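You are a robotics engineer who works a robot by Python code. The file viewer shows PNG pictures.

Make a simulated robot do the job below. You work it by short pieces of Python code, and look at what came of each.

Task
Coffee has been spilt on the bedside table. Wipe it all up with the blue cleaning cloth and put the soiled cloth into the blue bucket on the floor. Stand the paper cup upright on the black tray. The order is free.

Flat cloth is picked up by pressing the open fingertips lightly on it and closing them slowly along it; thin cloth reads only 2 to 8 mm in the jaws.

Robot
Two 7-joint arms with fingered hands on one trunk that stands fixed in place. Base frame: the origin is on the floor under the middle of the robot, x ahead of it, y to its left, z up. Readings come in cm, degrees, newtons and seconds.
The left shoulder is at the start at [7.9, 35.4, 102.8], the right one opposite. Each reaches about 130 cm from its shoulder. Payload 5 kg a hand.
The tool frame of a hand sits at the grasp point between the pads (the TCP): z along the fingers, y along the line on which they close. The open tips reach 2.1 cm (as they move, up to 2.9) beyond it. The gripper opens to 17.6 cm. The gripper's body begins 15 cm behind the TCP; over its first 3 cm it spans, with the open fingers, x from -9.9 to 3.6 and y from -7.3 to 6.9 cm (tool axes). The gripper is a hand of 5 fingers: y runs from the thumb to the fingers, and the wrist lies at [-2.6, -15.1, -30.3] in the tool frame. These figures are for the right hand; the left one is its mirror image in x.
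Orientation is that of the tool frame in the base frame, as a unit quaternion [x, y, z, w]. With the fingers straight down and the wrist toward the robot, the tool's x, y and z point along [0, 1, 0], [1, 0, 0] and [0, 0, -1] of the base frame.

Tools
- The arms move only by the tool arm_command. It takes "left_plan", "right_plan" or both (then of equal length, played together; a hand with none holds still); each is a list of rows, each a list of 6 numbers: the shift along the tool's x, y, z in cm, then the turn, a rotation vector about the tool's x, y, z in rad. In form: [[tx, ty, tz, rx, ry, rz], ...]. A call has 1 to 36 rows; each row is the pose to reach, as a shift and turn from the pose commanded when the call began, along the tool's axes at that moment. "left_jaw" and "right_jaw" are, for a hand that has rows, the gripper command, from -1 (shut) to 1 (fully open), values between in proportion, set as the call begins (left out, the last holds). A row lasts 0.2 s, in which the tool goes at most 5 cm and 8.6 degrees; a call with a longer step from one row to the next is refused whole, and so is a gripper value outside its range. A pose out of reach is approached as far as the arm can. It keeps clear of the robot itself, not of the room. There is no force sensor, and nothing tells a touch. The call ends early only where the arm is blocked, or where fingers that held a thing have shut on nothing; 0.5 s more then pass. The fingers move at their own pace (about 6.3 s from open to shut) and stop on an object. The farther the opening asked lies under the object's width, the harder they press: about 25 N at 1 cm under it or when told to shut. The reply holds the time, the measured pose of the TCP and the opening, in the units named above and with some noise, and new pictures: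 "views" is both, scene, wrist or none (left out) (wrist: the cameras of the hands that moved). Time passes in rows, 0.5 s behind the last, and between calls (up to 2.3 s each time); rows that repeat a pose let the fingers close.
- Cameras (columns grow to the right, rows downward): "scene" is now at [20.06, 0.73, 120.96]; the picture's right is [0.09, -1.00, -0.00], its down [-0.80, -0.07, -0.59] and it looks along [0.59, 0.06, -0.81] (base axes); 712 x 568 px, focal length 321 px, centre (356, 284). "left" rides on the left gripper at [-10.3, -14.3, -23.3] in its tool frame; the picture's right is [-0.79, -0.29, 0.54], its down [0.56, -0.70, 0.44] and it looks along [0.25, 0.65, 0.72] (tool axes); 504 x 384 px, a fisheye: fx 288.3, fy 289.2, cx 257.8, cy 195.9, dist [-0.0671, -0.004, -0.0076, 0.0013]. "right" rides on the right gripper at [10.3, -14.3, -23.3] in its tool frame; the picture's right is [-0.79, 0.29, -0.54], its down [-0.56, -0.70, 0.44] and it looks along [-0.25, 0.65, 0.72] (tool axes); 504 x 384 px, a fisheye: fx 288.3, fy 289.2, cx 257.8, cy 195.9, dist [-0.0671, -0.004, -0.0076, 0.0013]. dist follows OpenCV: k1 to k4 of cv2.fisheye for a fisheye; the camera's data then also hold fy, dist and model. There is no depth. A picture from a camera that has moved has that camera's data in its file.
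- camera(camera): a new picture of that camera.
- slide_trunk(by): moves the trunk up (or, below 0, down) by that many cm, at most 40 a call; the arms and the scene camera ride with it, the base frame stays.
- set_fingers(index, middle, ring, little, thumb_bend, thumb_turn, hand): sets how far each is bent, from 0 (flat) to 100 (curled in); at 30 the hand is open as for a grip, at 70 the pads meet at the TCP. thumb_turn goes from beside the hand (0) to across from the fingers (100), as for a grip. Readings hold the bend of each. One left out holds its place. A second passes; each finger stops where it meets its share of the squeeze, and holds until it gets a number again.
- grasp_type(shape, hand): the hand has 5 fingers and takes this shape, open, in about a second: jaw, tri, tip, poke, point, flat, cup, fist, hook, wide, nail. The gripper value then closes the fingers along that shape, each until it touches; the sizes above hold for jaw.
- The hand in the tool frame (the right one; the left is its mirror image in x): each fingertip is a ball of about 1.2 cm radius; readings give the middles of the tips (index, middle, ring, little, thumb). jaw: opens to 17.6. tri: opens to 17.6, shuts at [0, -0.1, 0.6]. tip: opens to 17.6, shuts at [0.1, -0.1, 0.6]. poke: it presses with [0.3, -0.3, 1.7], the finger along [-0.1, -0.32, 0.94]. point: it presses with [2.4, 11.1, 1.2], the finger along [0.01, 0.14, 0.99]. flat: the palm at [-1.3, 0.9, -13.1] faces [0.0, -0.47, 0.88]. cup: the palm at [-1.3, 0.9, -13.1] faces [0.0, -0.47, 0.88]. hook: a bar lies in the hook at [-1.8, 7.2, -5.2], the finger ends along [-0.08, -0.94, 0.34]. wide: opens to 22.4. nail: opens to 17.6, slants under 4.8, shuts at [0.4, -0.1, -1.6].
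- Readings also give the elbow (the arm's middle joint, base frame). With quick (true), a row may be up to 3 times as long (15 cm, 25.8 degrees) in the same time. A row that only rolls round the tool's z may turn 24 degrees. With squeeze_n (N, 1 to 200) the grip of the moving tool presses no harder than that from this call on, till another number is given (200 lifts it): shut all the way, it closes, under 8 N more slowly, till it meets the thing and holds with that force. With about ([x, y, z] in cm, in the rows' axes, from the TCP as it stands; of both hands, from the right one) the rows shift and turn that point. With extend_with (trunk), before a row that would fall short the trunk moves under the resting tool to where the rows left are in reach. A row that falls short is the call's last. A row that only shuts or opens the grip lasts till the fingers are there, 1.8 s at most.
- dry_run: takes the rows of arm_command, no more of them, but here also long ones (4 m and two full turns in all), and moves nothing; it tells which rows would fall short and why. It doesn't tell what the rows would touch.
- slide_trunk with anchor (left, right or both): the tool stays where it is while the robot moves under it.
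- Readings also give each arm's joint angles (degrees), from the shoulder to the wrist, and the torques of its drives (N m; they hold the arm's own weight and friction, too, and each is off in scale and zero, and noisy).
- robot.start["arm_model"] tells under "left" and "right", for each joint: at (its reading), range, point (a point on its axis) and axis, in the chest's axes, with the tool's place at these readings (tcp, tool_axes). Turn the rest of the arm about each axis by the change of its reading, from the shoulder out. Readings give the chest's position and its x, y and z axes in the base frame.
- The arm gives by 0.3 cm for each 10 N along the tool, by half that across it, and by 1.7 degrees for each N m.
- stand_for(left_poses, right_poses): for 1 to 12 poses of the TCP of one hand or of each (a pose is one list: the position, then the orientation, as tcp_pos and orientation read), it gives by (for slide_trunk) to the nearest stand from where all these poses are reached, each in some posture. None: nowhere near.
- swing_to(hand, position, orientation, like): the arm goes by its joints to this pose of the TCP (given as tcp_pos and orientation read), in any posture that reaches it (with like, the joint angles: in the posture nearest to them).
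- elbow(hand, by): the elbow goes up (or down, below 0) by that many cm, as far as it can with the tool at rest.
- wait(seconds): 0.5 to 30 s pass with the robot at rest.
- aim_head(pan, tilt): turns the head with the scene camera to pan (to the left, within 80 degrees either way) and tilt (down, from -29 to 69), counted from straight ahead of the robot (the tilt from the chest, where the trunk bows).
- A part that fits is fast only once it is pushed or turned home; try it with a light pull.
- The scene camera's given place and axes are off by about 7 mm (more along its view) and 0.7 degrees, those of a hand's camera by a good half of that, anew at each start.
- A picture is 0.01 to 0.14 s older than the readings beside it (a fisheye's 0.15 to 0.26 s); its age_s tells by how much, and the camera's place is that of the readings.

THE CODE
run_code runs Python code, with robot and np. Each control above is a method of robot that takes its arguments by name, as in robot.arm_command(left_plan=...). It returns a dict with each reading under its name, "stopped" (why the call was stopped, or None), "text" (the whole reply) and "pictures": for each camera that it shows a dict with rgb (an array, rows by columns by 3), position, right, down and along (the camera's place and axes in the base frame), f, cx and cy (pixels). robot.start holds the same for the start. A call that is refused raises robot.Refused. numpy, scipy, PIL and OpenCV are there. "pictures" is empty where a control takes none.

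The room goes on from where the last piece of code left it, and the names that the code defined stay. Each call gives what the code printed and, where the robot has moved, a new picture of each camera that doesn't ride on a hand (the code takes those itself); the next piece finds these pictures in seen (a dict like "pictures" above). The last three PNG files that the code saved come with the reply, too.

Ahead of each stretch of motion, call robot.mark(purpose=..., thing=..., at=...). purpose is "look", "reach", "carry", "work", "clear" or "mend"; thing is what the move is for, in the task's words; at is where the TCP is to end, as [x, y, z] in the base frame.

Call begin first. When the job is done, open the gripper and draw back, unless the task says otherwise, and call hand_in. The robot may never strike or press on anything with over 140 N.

Request:
begin()

```text
The code runs in /workdir/runs/start0.
time: 0.0
left_tcp_pos: [85.49, 32.66, 70.84]
left_orientation: [0.707, 0.707, 0.0, 0.0]
left_grip_width: 17.53
left_shape: jaw
left_bend: [30.0, 30.0, 30.0, 30.0, 30.0, 97.0]
left_fingertips: [[-1.15, 9.99, 0.66], [1.9, 9.99, 0.65], [4.84, 10.13, 0.04], [7.52, 9.86, -3.1], [-0.03, -10.14, 0.37]]
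left_joint angles: [51.3, 8.2, -6.4, 110.1, 8.6, -108.9, 9.3]
left_joint torques: [73.44, 8.39, 7.87, 27.74, -0.75, 4.05, 0.38]
left_elbow: [41.01, 41.82, 65.84]
right_tcp_pos: [81.34, -47.92, 73.05]
right_orientation: [0.707, 0.707, -0.002, 0.0]
right_grip_width: 17.59
right_shape: jaw
right_bend: [30.0, 30.0, 30.0, 30.0, 30.0, 97.0]
right_fingertips: [[1.11, 10.02, 0.6], [-1.92, 10.02, 0.72], [-4.77, 10.15, -0.03], [-7.51, 9.85, -3.23], [-0.04, -10.18, 0.36]]
right_joint angles: [51.4, 43.2, -14.9, 113.5, 41.9, -97.5, 26.6]
right_joint torques: [51.74, 19.17, 14.67, 18.72, -2.49, 4.39, -0.5]
right_elbow: [33.38, -68.85, 75.85]
trunk travel left (down, up): [-19.1, 61.0]
chest position: [7.39, 0.05, 103.15]
chest axes: [[0.9685, -0.0002, -0.2489], [0.0002, 1.0, 0.0], [0.2489, -0.0001, 0.9685]]
head pan, tilt: [5.3, 52.9]
at 0 s; pictures: scene
```

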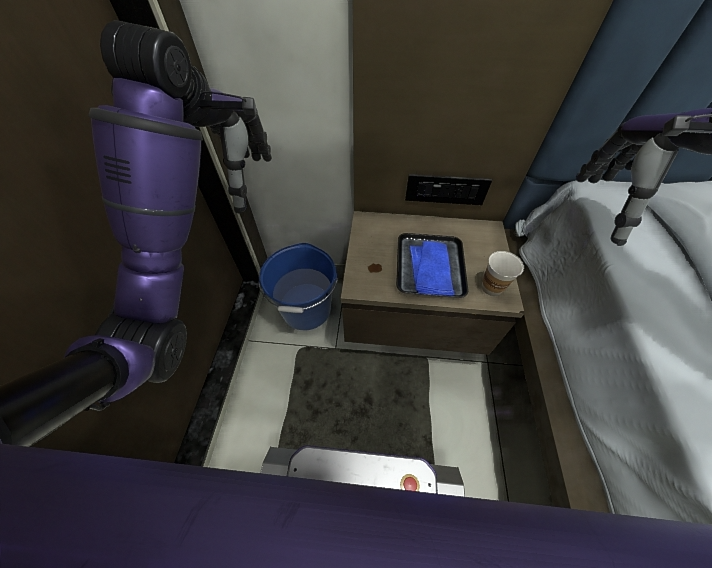

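```python
from PIL import Image
import json
print(robot.start.keys())
print(robot.start['arm_model'])
p=robot.start['pictures']['scene']
print({k:v for k,v in p.items() if k!='rgb'})
def save(p,name,box=None,s=1):
    im=Image.fromarray(np.asarray(p['rgb']).astype(np.uint8))
    if box: im=im.crop(box)
    if s!=1: im=im.resize((int(im.width*s),int(im.height*s)),Image.BICUBIC)
    im.save(name)
S0=p
save(p,'a.png',(240,160,560,380),4)
L0=robot.camera(camera='left')['pictures']['left']
R0=robot.camera(camera='right')['pictures']['right']
save(L0,'l.png',s=2);save(R0,'r.png',s=2)
print({k:v for k,v in L0.items() if k!='rgb'})
print({k:v for k,v in R0.items() if k!='rgb'})
```

```text
dict_keys(['stopped', 'text', 'time', 'left_tcp_pos', 'left_orientation', 'left_grip_width', 'left_shape', 'left_bend', 'left_fingertips', 'left_joint angles', 'left_joint torques', 'left_elbow', 'right_tcp_pos', 'right_orientation', 'right_grip_width', 'right_shape', 'right_bend', 'right_fingertips', 'right_joint angles', 'right_joint torques', 'right_elbow', 'trunk travel left (down, up)', 'chest position', 'chest axes', 'head pan, tilt', 'pictures', 'arm_model'])
{'left': {'at': [51.3, 8.17, -6.44, 110.11, 8.56, -108.94, 9.32], 'range': [[-66.0, 170.0], [-23.0, 147.0], [-147.0, 147.0], [2.0, 144.0], [-164.0, 164.0], [-115.0, 115.0], [-172.0, 172.0]], 'point': [[0.52, 26.84, -0.23], [0.52, 35.42, -0.23], [12.22, 37.54, -9.33], [41.82, 42.1, -27.72], [49.96, 40.19, -15.03], [59.86, 35.39, 14.31], [64.2, 35.39, 10.94]], 'axis': [[0.0, -1.0, 0.0], [0.6139, 0.0, 0.7894], [-0.7814, -0.142, 0.6077], [0.0425, -0.9836, -0.1752], [-0.316, 0.1531, -0.9363], [-0.0991, -0.9868, -0.128], [-0.7899, -0.0002, 0.6132]], 'slides': [False, False, False, False, False, False, False], 'tcp': [82.33, 32.77, -10.95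], 'tool_axes': [[-0.0002, 1.0, 0.0001], [0.9651, 0.0002, 0.2618], [0.2618, 0.0002, -0.9651]]}, 'right': {'at': [51.45, 43.23, -14.87, 113.5, 41.88, -97.54, 26.59], 'range': [[-66.0, 170.0], [-23.0, 147.0], [-147.0, 147.0], [2.0, 144.0], [-164.0, 164.0], [-115.0, 115.0], [-172.0, 172.0]], 'point': [[0.52, -26.84, -0.23], [0.52, -35.41, -0.23], [9.15, -45.67, -6.9], [31.98, -68.92, -20.07], [41.48, -64.39, -9.1], [55.26, -50.46, 15.35], [59.61, -50.47, 11.97]], 'axis': [[0.0, -1.0, 0.0], [-0.6118, 0.0, -0.791], [0.5763, -0.685, -0.4458], [-0.3666, -0.7042, 0.6081], [0.44, 0.4447, 0.7802], [0.2743, -0.8938, 0.3547], [0.79, -0.0009, -0.6131]], 'slides': [False, False, False, False, False, False, False], 'tcp': [77.74, -47.87, -9.92], 'tool_axes': [[0.0002, 1.0, -0.0013], [0.9651, 0.0001, 0.2619], [0.2619, -0.0013, -0.9651]]}}
{'position': array([ 20.06,   0.73, 120.96]), 'right': array([ 0.0923, -0.9957, -0.0014]), 'down': array([-0.8025, -0.0736, -0.5921]), 'along': array([ 0.5895,  0.0558, -0.8059]), 'f': 321.0, 'cx': 356.0, 'cy': 284.0, 'age_s': 0.115}
{'position': array([71.26, 22.4 , 94.18]), 'right': array([-0.2856, -0.7909, -0.5412]), 'down': array([-0.7033,  0.5566, -0.4422]), 'along': array([ 0.6509,  0.2543, -0.7152]), 'f': 288.3, 'cx': 257.8, 'cy': 195.9, 'fy': 289.2, 'dist': array([-0.0671, -0.004 , -0.0076,  0.0013]), 'model': 'fisheye', 'age_s': 0.19}
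{'position': array([ 67.07, -37.53,  96.39]), 'right': array([ 0.2879, -0.7907,  0.5402]), 'down': array([-0.7034, -0.5574, -0.441 ]), 'along': array([ 0.6499, -0.253 , -0.7167]), 'f': 288.3, 'cx': 257.8, 'cy': 195.9, 'fy': 289.2, 'dist': array([-0.0671, -0.004 , -0.0076,  0.0013]), 'model': 'fisheye', 'age_s': 0.222}
at 0 s; pictures: a.png, l.png, r.png
```

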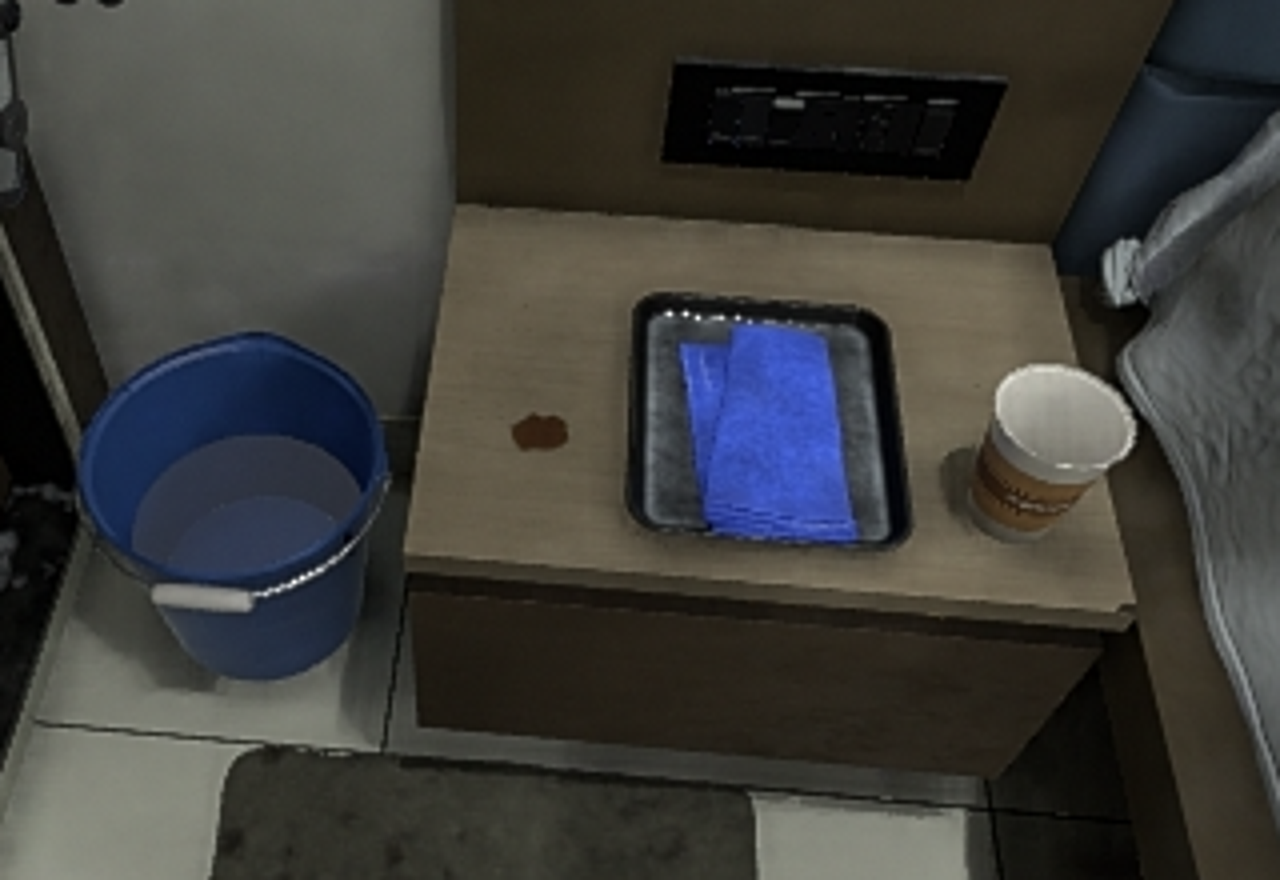

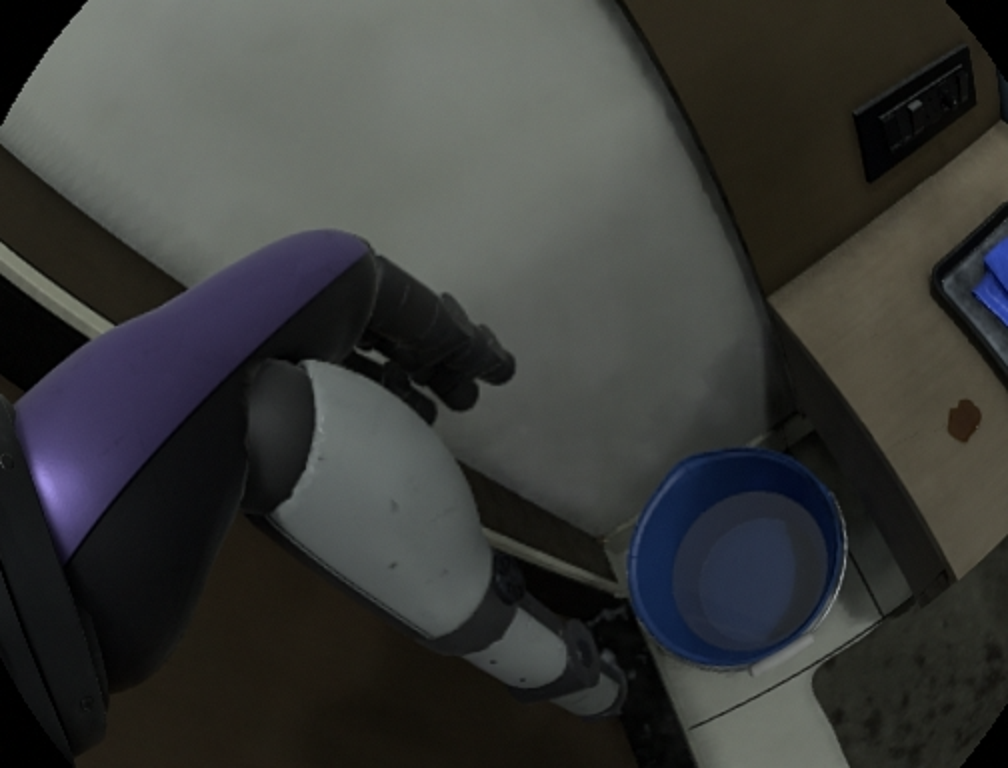

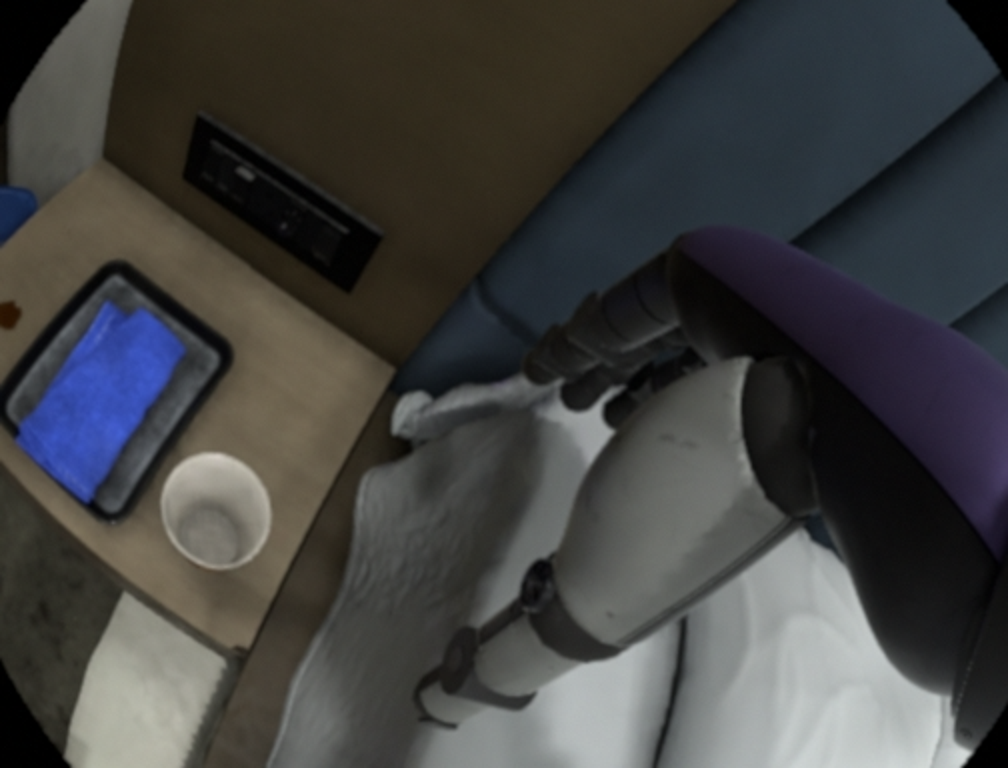

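```python
import cv2
from scipy.spatial.transform import Rotation as Rot, Slerp
def ray(p,u,v):
    if p.get('model')=='fisheye':
        K=np.array([[p['f'],0,p['cx']],[0,p['fy'],p['cy']],[0,0,1.]])
        x,y=cv2.fisheye.undistortPoints(np.array([[[u,v]]],float),K,np.array(p['dist'],float))[0,0]
    else:
        x,y=(u-p['cx'])/p['f'],(v-p['cy'])/p['f']
    d=x*p['right']+y*p['down']+p['along']
    return np.array(p['position'],float),d/np.linalg.norm(d)
def proj(p,X):
    X=np.atleast_2d(np.array(X,float))-p['position']
    c=np.stack([X@p['right'],X@p['down'],X@p['along']],1)
    if p.get('model')=='fisheye':
        r=np.hypot(c[:,0],c[:,1]);th=np.arctan2(r,c[:,2]);k=p['dist']
        td=th*(1+k[0]*th**2+k[1]*th**4+k[2]*th**6+k[3]*th**8)
        return np.stack([p['cx']+p['f']*td*c[:,0]/r,p['cy']+p['fy']*td*c[:,1]/r],1)
    return np.stack([p['cx']+p['f']*c[:,0]/c[:,2],p['cy']+p['f']*c[:,1]/c[:,2]],1)
def tri(*obs):
    A=np.zeros((3,3));b=np.zeros(3);rs=[]
    for p,u,v in obs:
        o,d=ray(p,u,v);M=np.eye(3)-np.outer(d,d);A+=M;b+=M@o;rs.append((M,o))
    X=np.linalg.solve(A,b)
    return X.round(2),[round(float(np.linalg.norm(M@(X-o))),2) for M,o in rs]
def onz(p,u,v,z):
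    o,d=ray(p,u,v);return (o+d*(z-o[2])/d[2]).round(2)
def sa(u,v): return (S0,240+u/4-.5,160+v/4-.5)
def l2(u,v): return (L0,u/2-.5,v/2-.5)
def r2(u,v): return (R0,u/2-.5,v/2-.5)
print('stain',tri(sa(540,432),l2(964,420),r2(6,315)))
print('back left',tri(sa(457,205),l2(769,297),r2(104,158)))
print('back right',tri(sa(1050,246),r2(396,368)))
print('front left',tri(sa(405,555),l2(957,580)))
print('front right',tri(sa(1135,610),r2(248,652)))
print('cup top',tri(sa(1063,416),r2(216,510)))
print('cloth back right',tri(sa(826,336),r2(186,350)))
print('cloth back left',tri(sa(733,324),r2(143,308)))
print('cloth under back left',tri(sa(681,345),r2(107,302),l2(974,291)))
print('cloth front right',tri(sa(857,541),r2(88,503)))
print('cloth front left',tri(sa(708,531),r2(17,440)))
print('panel tl',tri(sa(675,59),r2(198,112),l2(853,113)))
print('panel bl',tri(sa(662,162),r2(182,177),l2(868,183)))
print('panel br',tri(sa(972,180),r2(349,292),l2(976,104)))
print('bucket handle',tri(sa(203,598),l2(783,655)))
print('bucket centre',tri(sa(232,460),l2(735,558)))
save(S0,'a.png',(340,200,540,330),6)
save(R0,'r.png',(0,100,180,340),5)
```

```text
stain (array([82.79,  0.91, 43.36]), [0.71, 0.27, 0.81])
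back left (array([107.61,   9.52,  43.71]), [0.94, 0.14, 0.81])
back right (array([106.14, -41.2 ,  45.42]), [0.21, 0.21])
front left (array([71.34, 10.15, 43.21]), [0.11, 0.11])
front right (array([ 71.48, -41.99,  43.07]), [0.15, 0.15])
cup top (array([ 78.62, -34.02,  54.86]), [0.25, 0.25])
cloth back right (array([ 92.76, -21.44,  46.  ]), [0.62, 0.62])
cloth back left (array([ 93.68, -14.19,  45.62]), [0.68, 0.68])
cloth under back left (array([91.97, -9.82, 44.47]), [0.69, 0.59, 0.27])
cloth front right (array([ 73.94, -22.38,  45.19]), [0.34, 0.34])
cloth front left (array([ 73.51, -11.93,  45.27]), [0.59, 0.59])
panel tl (array([107.22,  -7.25,  59.93]), [0.97, 0.66, 0.36])
panel bl (array([107.01,  -7.31,  50.35]), [0.83, 0.57, 0.38])
panel br (array([106.97, -32.49,  50.43]), [0.92, 0.24, 0.7])
bucket handle (array([76.63, 28.82, 26.23]), [0.18, 0.18])
bucket centre (array([89.97, 28.59, 28.7 ]), [0.19, 0.19])
at 0 s; pictures: a.png, r.png
```

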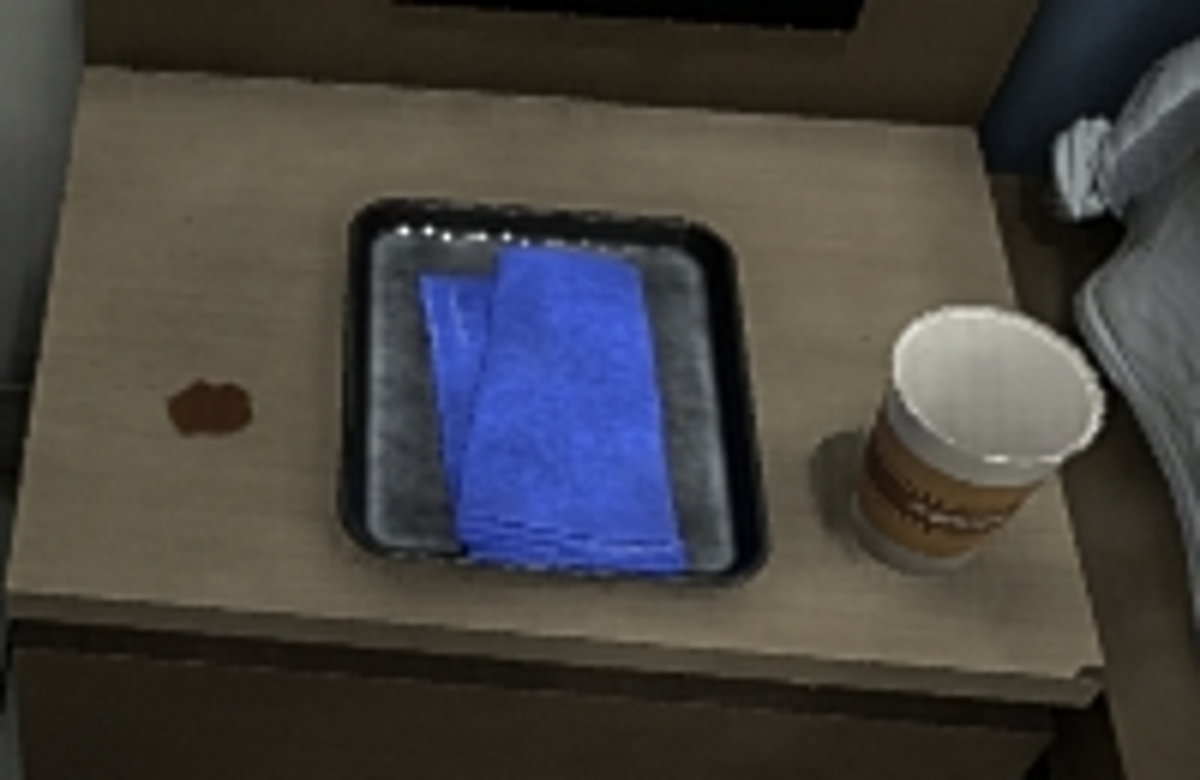

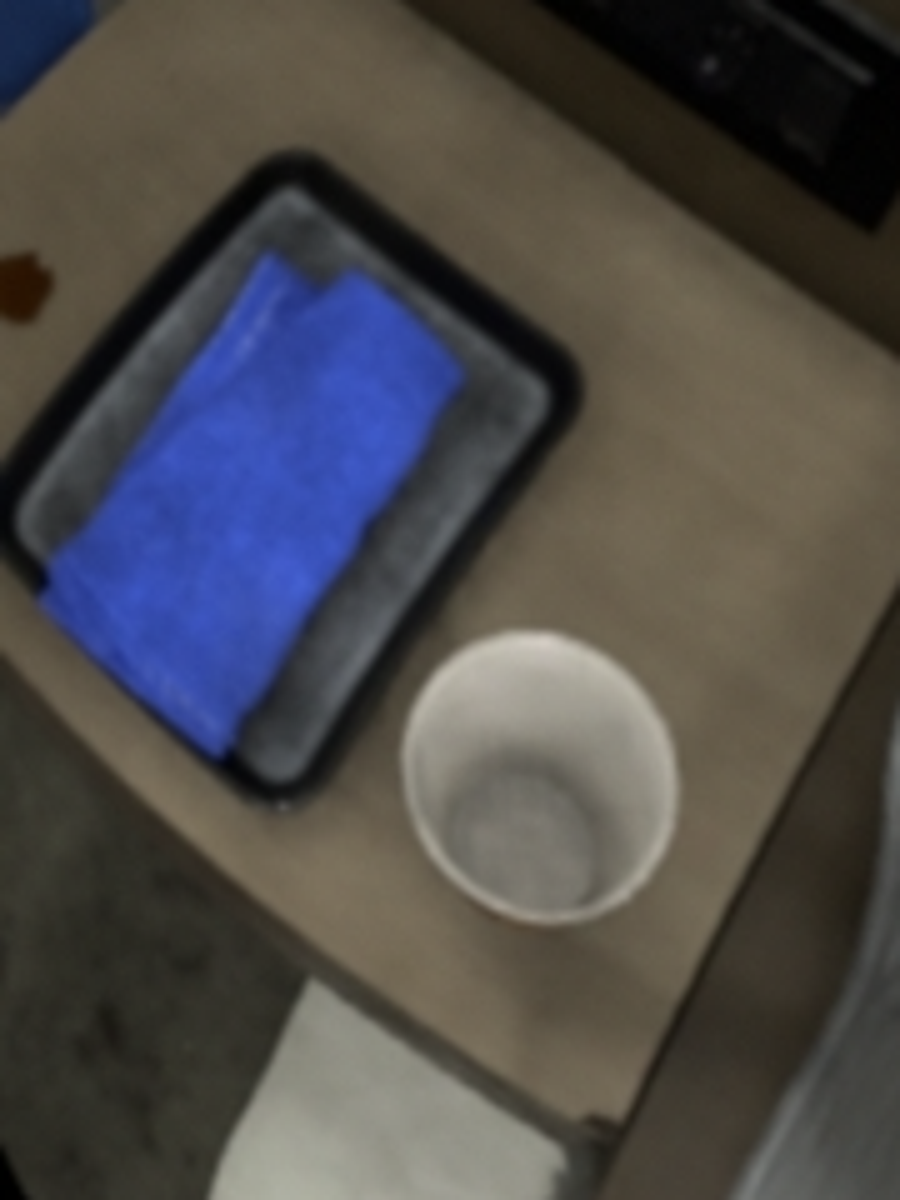

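```python
r=robot.camera(camera='scene');print(r.keys());print(r['text'])
def avgpic(cam,n=8):
    ps=[robot.camera(camera=cam)['pictures'][cam] for _ in range(n)]
    p=dict(ps[-1]);p['rgb']=np.mean([q['rgb'].astype(float) for q in ps],0)
    for k in ['position','right','down','along']: p[k]=np.mean([q[k] for q in ps],0)
    return p
S0=avgpic('scene');L0=avgpic('left',4);R0=avgpic('right',4)
def ortho(p,z,x0=66,x1=112,y0=-46,y1=16,s=20,grid=True,gain=1.4):
    xs=x1-(np.arange(int((x1-x0)*s))+.5)/s;ys=y1-(np.arange(int((y1-y0)*s))+.5)/s
    Y,X=np.meshgrid(ys,xs)
    uv=proj(p,np.stack([X.ravel(),Y.ravel(),np.full(X.size,z)],1)).reshape(X.shape+(2,)).astype(np.float32)
    im=cv2.remap(np.asarray(p['rgb']).astype(np.float32),uv[...,0],uv[...,1],cv2.INTER_CUBIC)
    im=np.clip(im*gain,0,255).astype(np.uint8).copy()
    if grid:
        for x in range(int(np.ceil(x0/5))*5,int(x1)+1,5):
            cv2.putText(im,str(x),(2,int((x1-x)*s)+4),0,.45,(255,255,0),1)
            for y in range(int(np.ceil(y0/5))*5,int(y1)+1,5):
                cv2.drawMarker(im,(int((y1-y)*s),int((x1-x)*s)),(0,255,0),cv2.MARKER_CROSS,5,1)
        for y in range(int(np.ceil(y0/5))*5,int(y1)+1,5): cv2.putText(im,str(y),(int((y1-y)*s)-10,12),0,.45,(255,255,0),1)
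    return im
Image.fromarray(ortho(S0,43.3)).save('a.png')
Image.fromarray(ortho(R0,43.3)).save('r.png')
Image.fromarray(ortho(L0,43.3)).save('l.png')
print('left floor edge',onz(S0,205,465,0),onz(S0,258,290,0),onz(S0,178,460,0),onz(S0,243,283,0))
for uv in [(80,470),(250,333),(388,470),(225,590)]: print('bucket rim',onz(*sa(*uv),28.7))
for uv in [(628,570),(730,449),(843,550),(725,668)]: print('bucket rim L',onz(*l2(*uv),28.7))
QD=[0.70711,0.70711,0,0]
print(robot.stand_for(left_poses=[[83,-18,46]+QD,[83,1,45]+QD,[88,28,42]+QD],right_poses=[[78.6,-34,52]+QD,[84,-16,53]+QD])['text'])
```

```text
dict_keys(['stopped', 'text', 'taken', 'pictures'])
taken
left floor edge [30.   51.99  0.  ] [100.99  53.82   0.  ] [30.59 61.5   0.  ] [104.28  61.93  -0.  ]
bucket rim [87.49 42.26 28.7 ]
bucket rim [105.68  30.16  28.7 ]
bucket rim [90.04 14.45 28.7 ]
bucket rim [76.05 26.56 28.7 ]
bucket rim L [95.92 40.85 28.7 ]
bucket rim L [102.57  22.43  28.7 ]
bucket rim L [83.34 16.95 28.7 ]
bucket rim L [78.65 34.99 28.7 ]
by: -10.0
at 0 s; pictures: scene, a.png, r.png, l.png
```

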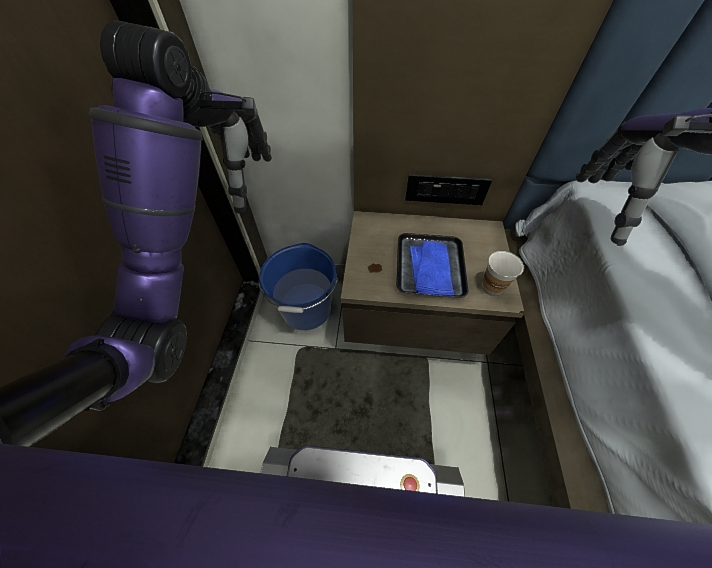

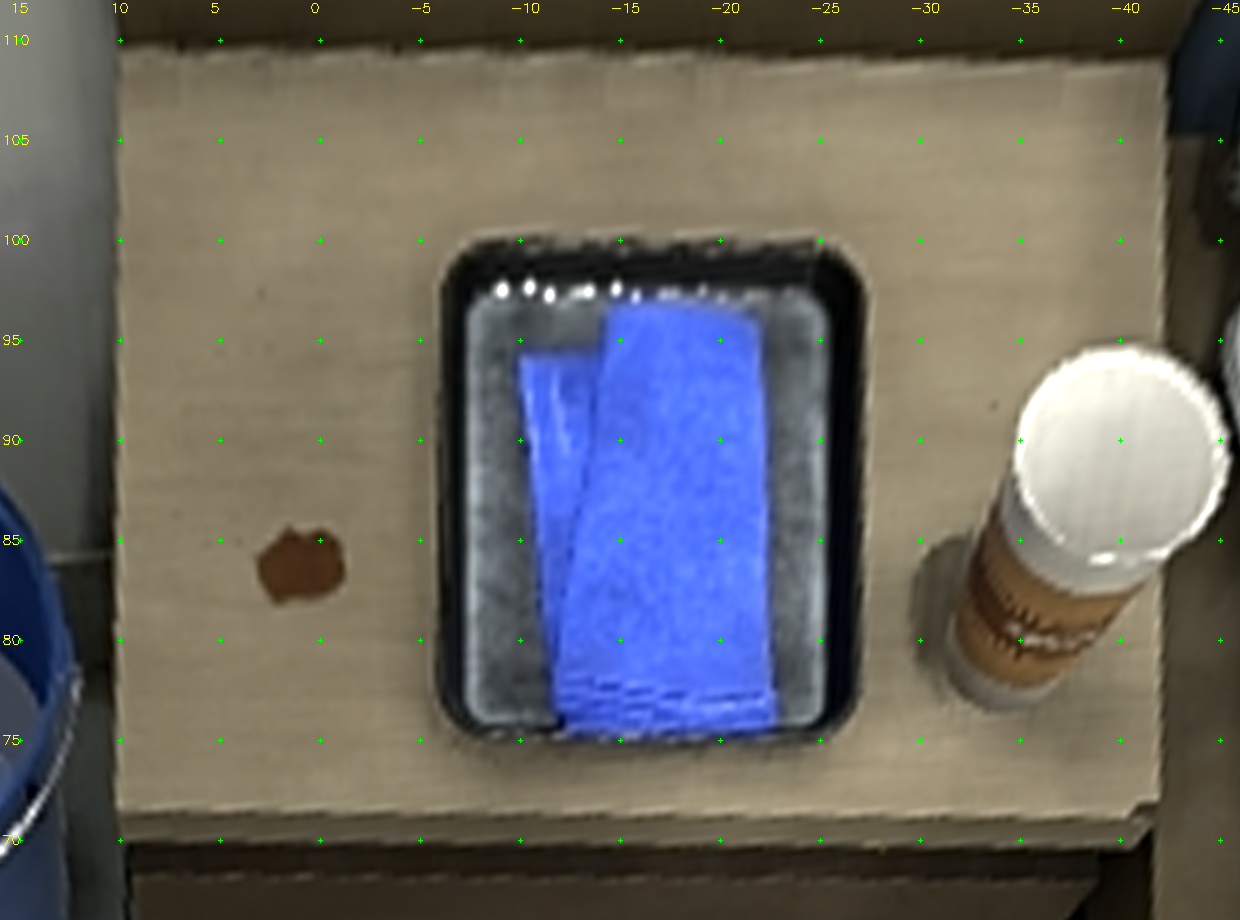

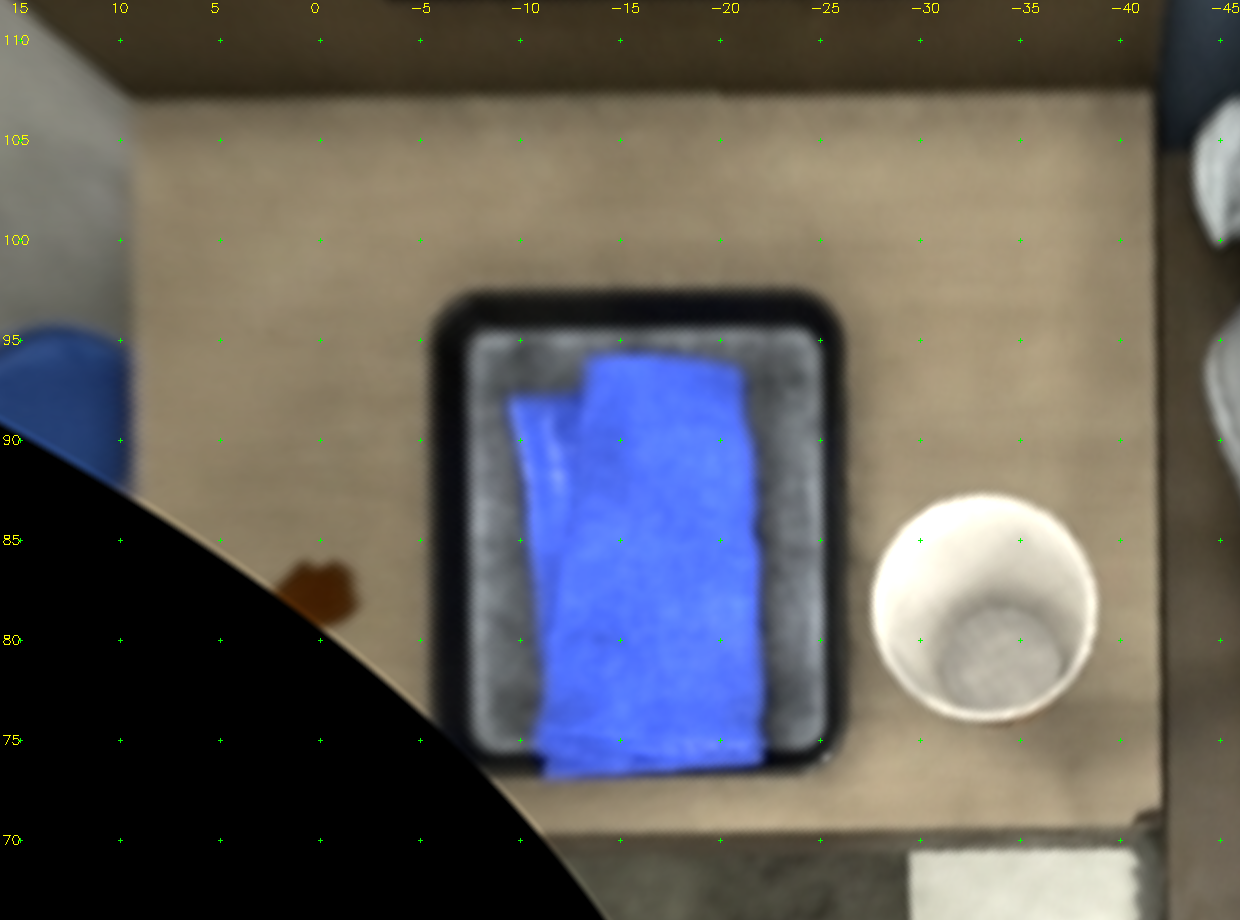

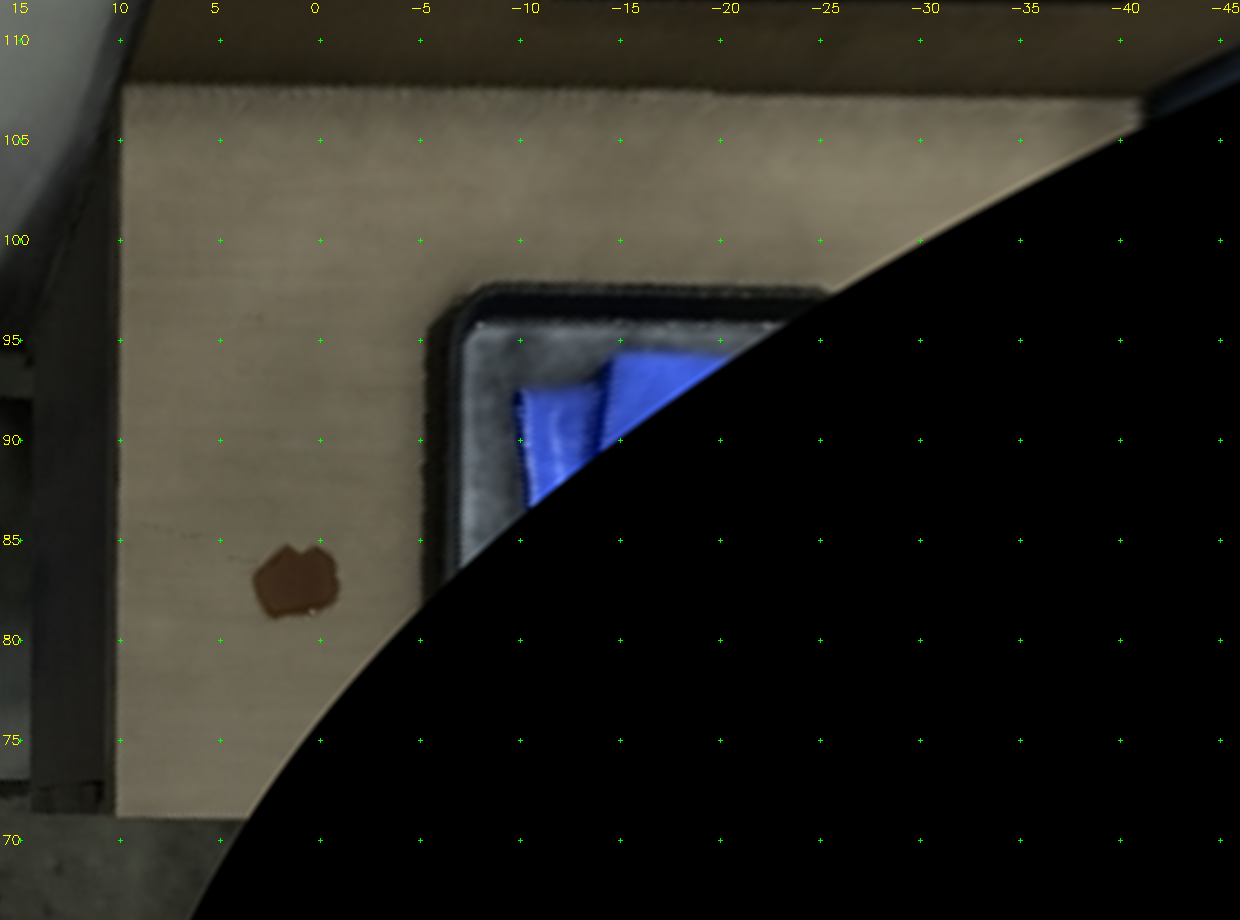

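```python
RD=Rot.from_quat(QD)
cmd={'left':[np.array(robot.start['left_tcp_pos'],float),RD],'right':[np.array(robot.start['right_tcp_pos'],float),RD]}
def rows(hand,poses):
    p0,R0_=cmd[hand]
    return [list(map(float,np.r_[R0_.inv().apply(np.array(p,float)-p0),(R0_.inv()*R).as_rotvec()])) for p,R in poses]
for P in [[83,-18,45],[83,1,44],[90,1,44],[88,28,42],[88,28,50],[83,-18,60]]:
    print(P,robot.stand_for(left_poses=[P+QD])['text'],'|',robot.dry_run(left_plan=rows('left',[([P[0],P[1],60],RD),(P,RD)]))['text'])
for P in [[78.6,-34,52],[84,-16,53]]:
    print(P,robot.stand_for(right_poses=[P+QD])['text'],'|',robot.dry_run(right_plan=rows('right',[([P[0],P[1],62],RD),(P,RD)]))['text'])
```

```text
[83, -18, 45] by: -10.0 | every row is in reach
left fingertips at the last pose, as now bent (base frame): [[92.9, -19.0, 44.5], [92.9, -16.0, 44.4], [93.0, -13.1, 45.1], [92.7, -10.4, 48.3], [72.8, -17.9, 44.7]]
[83, 1, 44] by: 0.0 | every row is in reach
left fingertips at the last pose, as now bent (base frame): [[92.9, 0.0, 43.5], [92.9, 3.0, 43.4], [93.0, 5.9, 44.1], [92.7, 8.6, 47.3], [72.8, 1.1, 43.7]]
[90, 1, 44] by: -10.0 | every row is in reach
left fingertips at the last pose, as now bent (base frame): [[99.9, 0.0, 43.5], [99.9, 3.0, 43.4], [100.0, 5.9, 44.1], [99.7, 8.6, 47.3], [79.8, 1.1, 43.7]]
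[88, 28, 42] by: 0.0 | every row is in reach
left fingertips at the last pose, as now bent (base frame): [[97.9, 27.0, 41.5], [97.9, 30.0, 41.4], [98.0, 32.9, 42.1], [97.7, 35.6, 45.3], [77.8, 28.1, 41.7]]
[88, 28, 50] by: 0.0 | every row is in reach
left fingertips at the last pose, as now bent (base frame): [[97.9, 27.0, 49.5], [97.9, 30.0, 49.4], [98.0, 32.9, 50.1], [97.7, 35.6, 53.3], [77.8, 28.1, 49.7]]
[83, -18, 60] by: -10.0 | every row is in reach
left fingertips at the last pose, as now bent (base frame): [[92.9, -19.0, 59.5], [92.9, -16.0, 59.4], [93.0, -13.1, 60.1], [92.7, -10.4, 63.3], [72.8, -17.9, 59.7]]
[78.6, -34, 52] by: 0.0 | every row is in reach
right fingertips at the last pose, as now bent (base frame): [[88.5, -32.9, 51.4], [88.5, -35.9, 51.4], [88.6, -38.8, 52.1], [88.3, -41.5, 55.3], [68.4, -34.0, 51.7]]
[84, -16, 53] by: 0.0 | every row is in reach
right fingertips at the last pose, as now bent (base frame): [[93.9, -14.9, 52.4], [93.9, -17.9, 52.3], [94.0, -20.8, 53.0], [93.7, -23.5, 56.2], [73.8, -16.0, 52.6]]
at 0 s; pictures: scene
```

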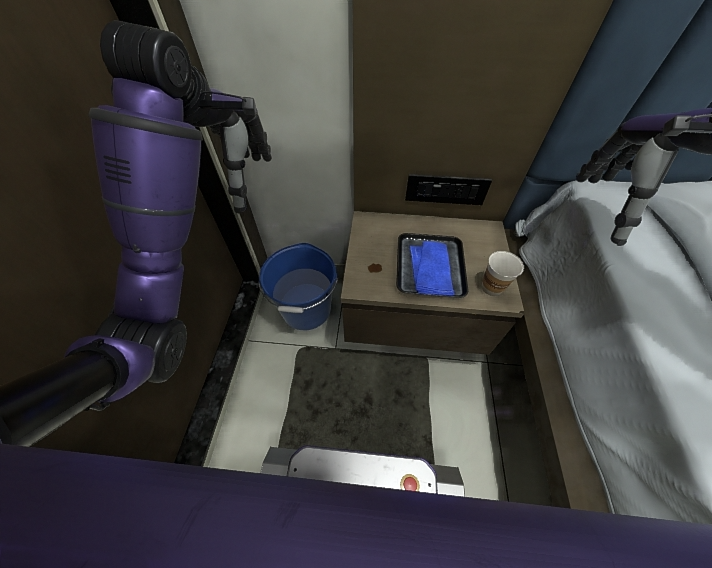

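```python
from scipy.interpolate import PchipInterpolator, CubicSpline
AM=robot.start['arm_model']
log=[]
def show(r,hand):
    print('t',r['time'],'stopped',r['stopped'])
    for k in ['tcp_pos','orientation','grip_width','bend','fingertips','joint angles','joint torques','elbow']: print(' ',k,r[hand+'_'+k])
    print('  chest',r['chest position'],'cmd',cmd[hand][0].round(2))
def play(hand,poses,jaw=None,**kw):
    a={hand+'_plan':rows(hand,poses)}
    if jaw is not None: a[hand+'_jaw']=jaw
    r=robot.arm_command(**a,**kw);log.append(r)
    if r['stopped']:
        print('STOPPED',r['text'])
        cmd[hand]=[np.array(r[hand+'_tcp_pos'],float),Rot.from_quat(r[hand+'_orientation'])]
    else: cmd[hand]=[np.array(poses[-1][0],float),poses[-1][1]]
    return r
def path(hand,wps,n,R1=None,ease=True):
    p0,Ra=cmd[hand];R1=R1 if R1 is not None else Ra
    P=np.array([p0]+[np.array(w,float) for w in wps])
    s=np.r_[0,np.cumsum(np.linalg.norm(np.diff(P,axis=0),axis=1))];s/=s[-1]
    f=PchipInterpolator(s,P)
    t=np.arange(1,n+1)/n
    if ease: t=0.4*t+0.6*(3*t**2-2*t**3)
    sl=Slerp([0,1],Rot.concatenate([Ra,R1]))
    return [(f(x),sl(min(x,1))) for x in t]
def jw(w): return float(np.clip(2*w/17.6-1,-1,1))
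def jac(r,hand):
    m=AM[hand];q=np.radians(np.array(r[hand+'_joint angles'])-np.array(m['at']))
    pts=np.array(m['point']+[m['tcp']],float);ax=np.array(m['axis'],float)
    for i in range(7):
        R=Rot.from_rotvec(ax[i]*q[i])
        pts[i+1:]=R.apply(pts[i+1:]-pts[i])+pts[i]
        if i<6: ax[i+1:]=R.apply(ax[i+1:])
    C=np.array(r['chest axes']);pts=pts@C+np.array(r['chest position']);ax=ax@C
    return np.array([np.cross(ax[i],pts[7]-pts[i]) for i in range(7)])/100,ax,pts
print(jac(robot.start,'left')[2][-1])
robot.mark(purpose='reach',thing='blue cleaning cloth',at=[83.5,-17.8,46.5])
r=play('left',path('left',[[83.5,6,61]],9),jaw=jw(12))
show(r,'left')
L1=avgpic('left',4);save(L1,'l.png',s=2)
Image.fromarray(ortho(L1,43.3)).save('o.png')
```

```text
[84.42946448 32.85025805 72.06283171]
t 3.0 stopped None
  tcp_pos [83.34, 6.16, 60.89]
  orientation [0.707, 0.707, 0.0, 0.0]
  grip_width 12.0
  bend [43.0, 43.0, 43.0, 43.0, 43.0, 99.0]
  fingertips [[-1.0, 7.22, 0.79], [1.92, 7.27, 0.75], [4.77, 7.3, 0.01], [7.52, 7.61, -2.2], [0.02, -7.43, 0.54]]
  joint angles [60.5, 12.8, -48.7, 102.8, 15.5, -99.0, 50.7]
  joint torques [76.12, -6.94, 21.98, 22.65, -5.34, 2.25, 0.14]
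  elbow [45.29, 44.01, 70.87]
  chest [7.41, 0.04, 103.11] cmd [83.5  6.  61. ]
at 3 s; pictures: scene, l.png, o.png
```

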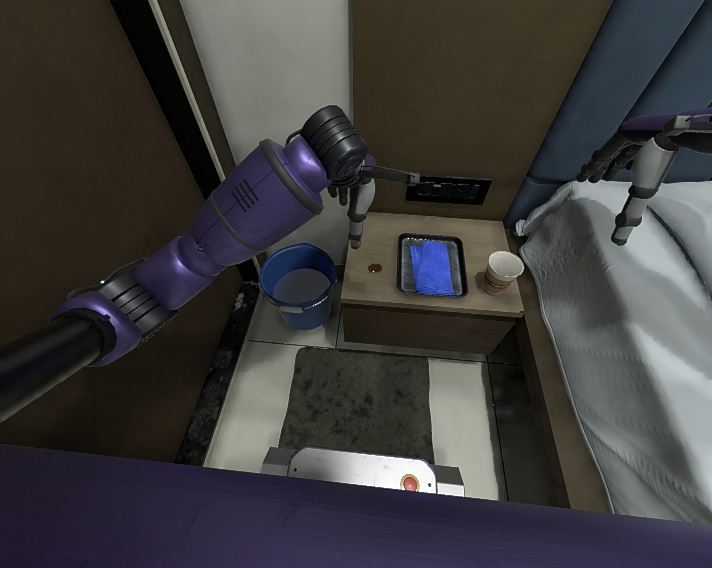

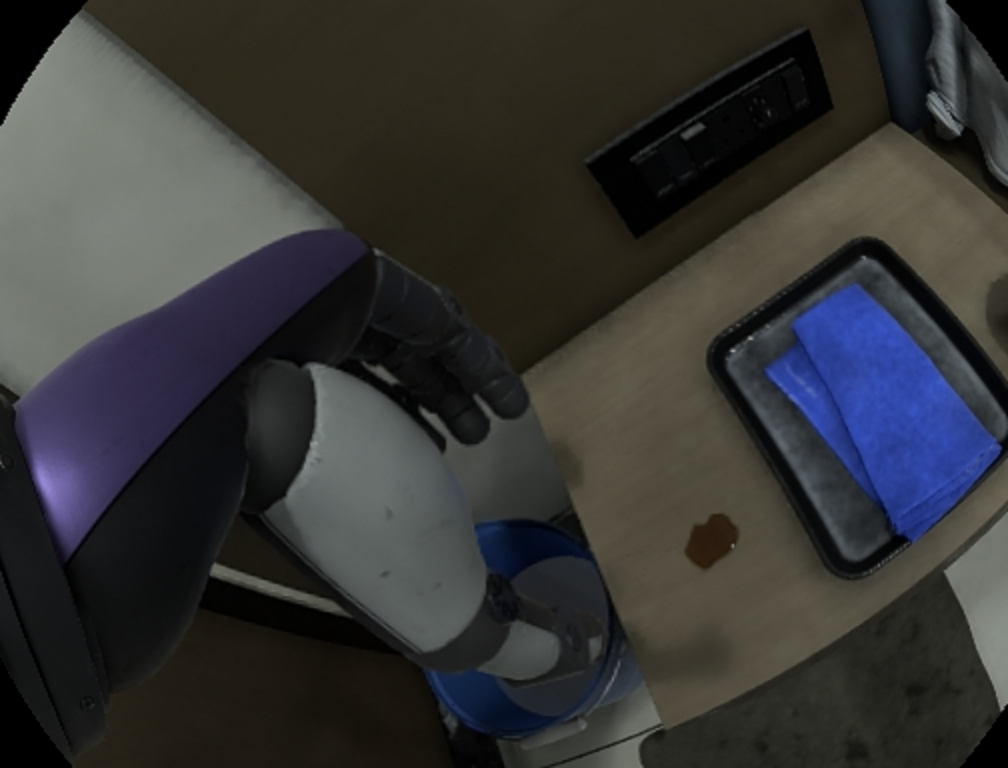

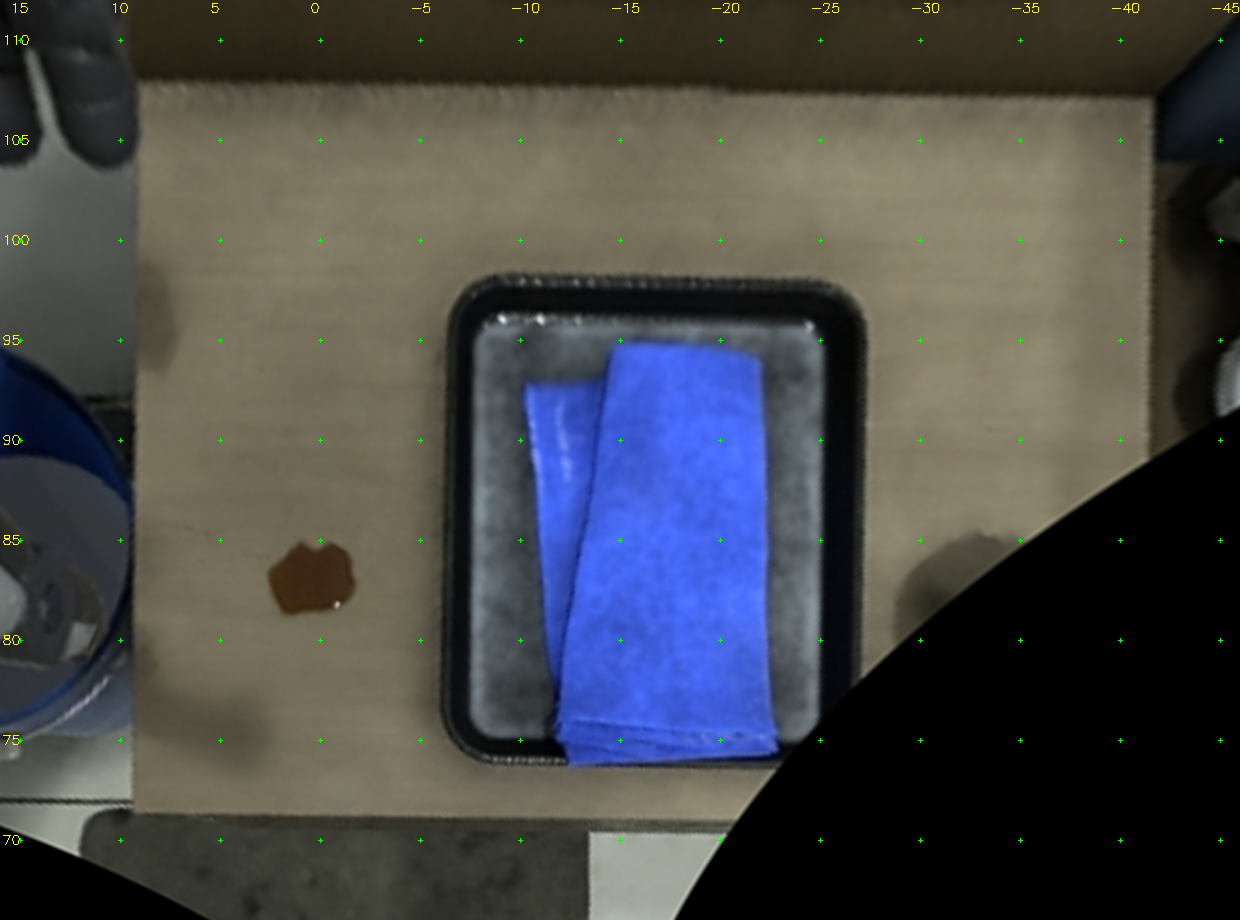

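```python
r=play('left',path('left',[[84,-10,56.5],[84.2,-17.8,51]],9),jaw=jw(7.5))
show(r,'left')
L2=avgpic('left',4);save(L2,'l.png',s=2)
Image.fromarray(ortho(L2,43.3)).save('o.png')
```

```text
t 5.9 stopped None
  tcp_pos [84.32, -17.59, 51.12]
  orientation [0.707, 0.707, 0.0, 0.0]
  grip_width 7.63
  bend [53.0, 53.0, 53.0, 53.0, 52.0, 100.0]
  fingertips [[-1.02, 4.99, 0.65], [1.92, 4.99, 0.62], [4.84, 5.05, 0.02], [7.36, 5.53, -2.08], [-0.04, -5.19, 0.56]]
  joint angles [74.4, -4.4, -75.9, 74.0, 21.4, -84.5, 72.7]
  joint torques [78.72, -15.14, 26.42, 21.72, -7.25, 0.62, 0.36]
  elbow [51.68, 28.29, 79.32]
  chest [7.4, 0.04, 103.19] cmd [ 84.2 -17.8  51. ]
at 6 s; pictures: scene, l.png, o.png
```

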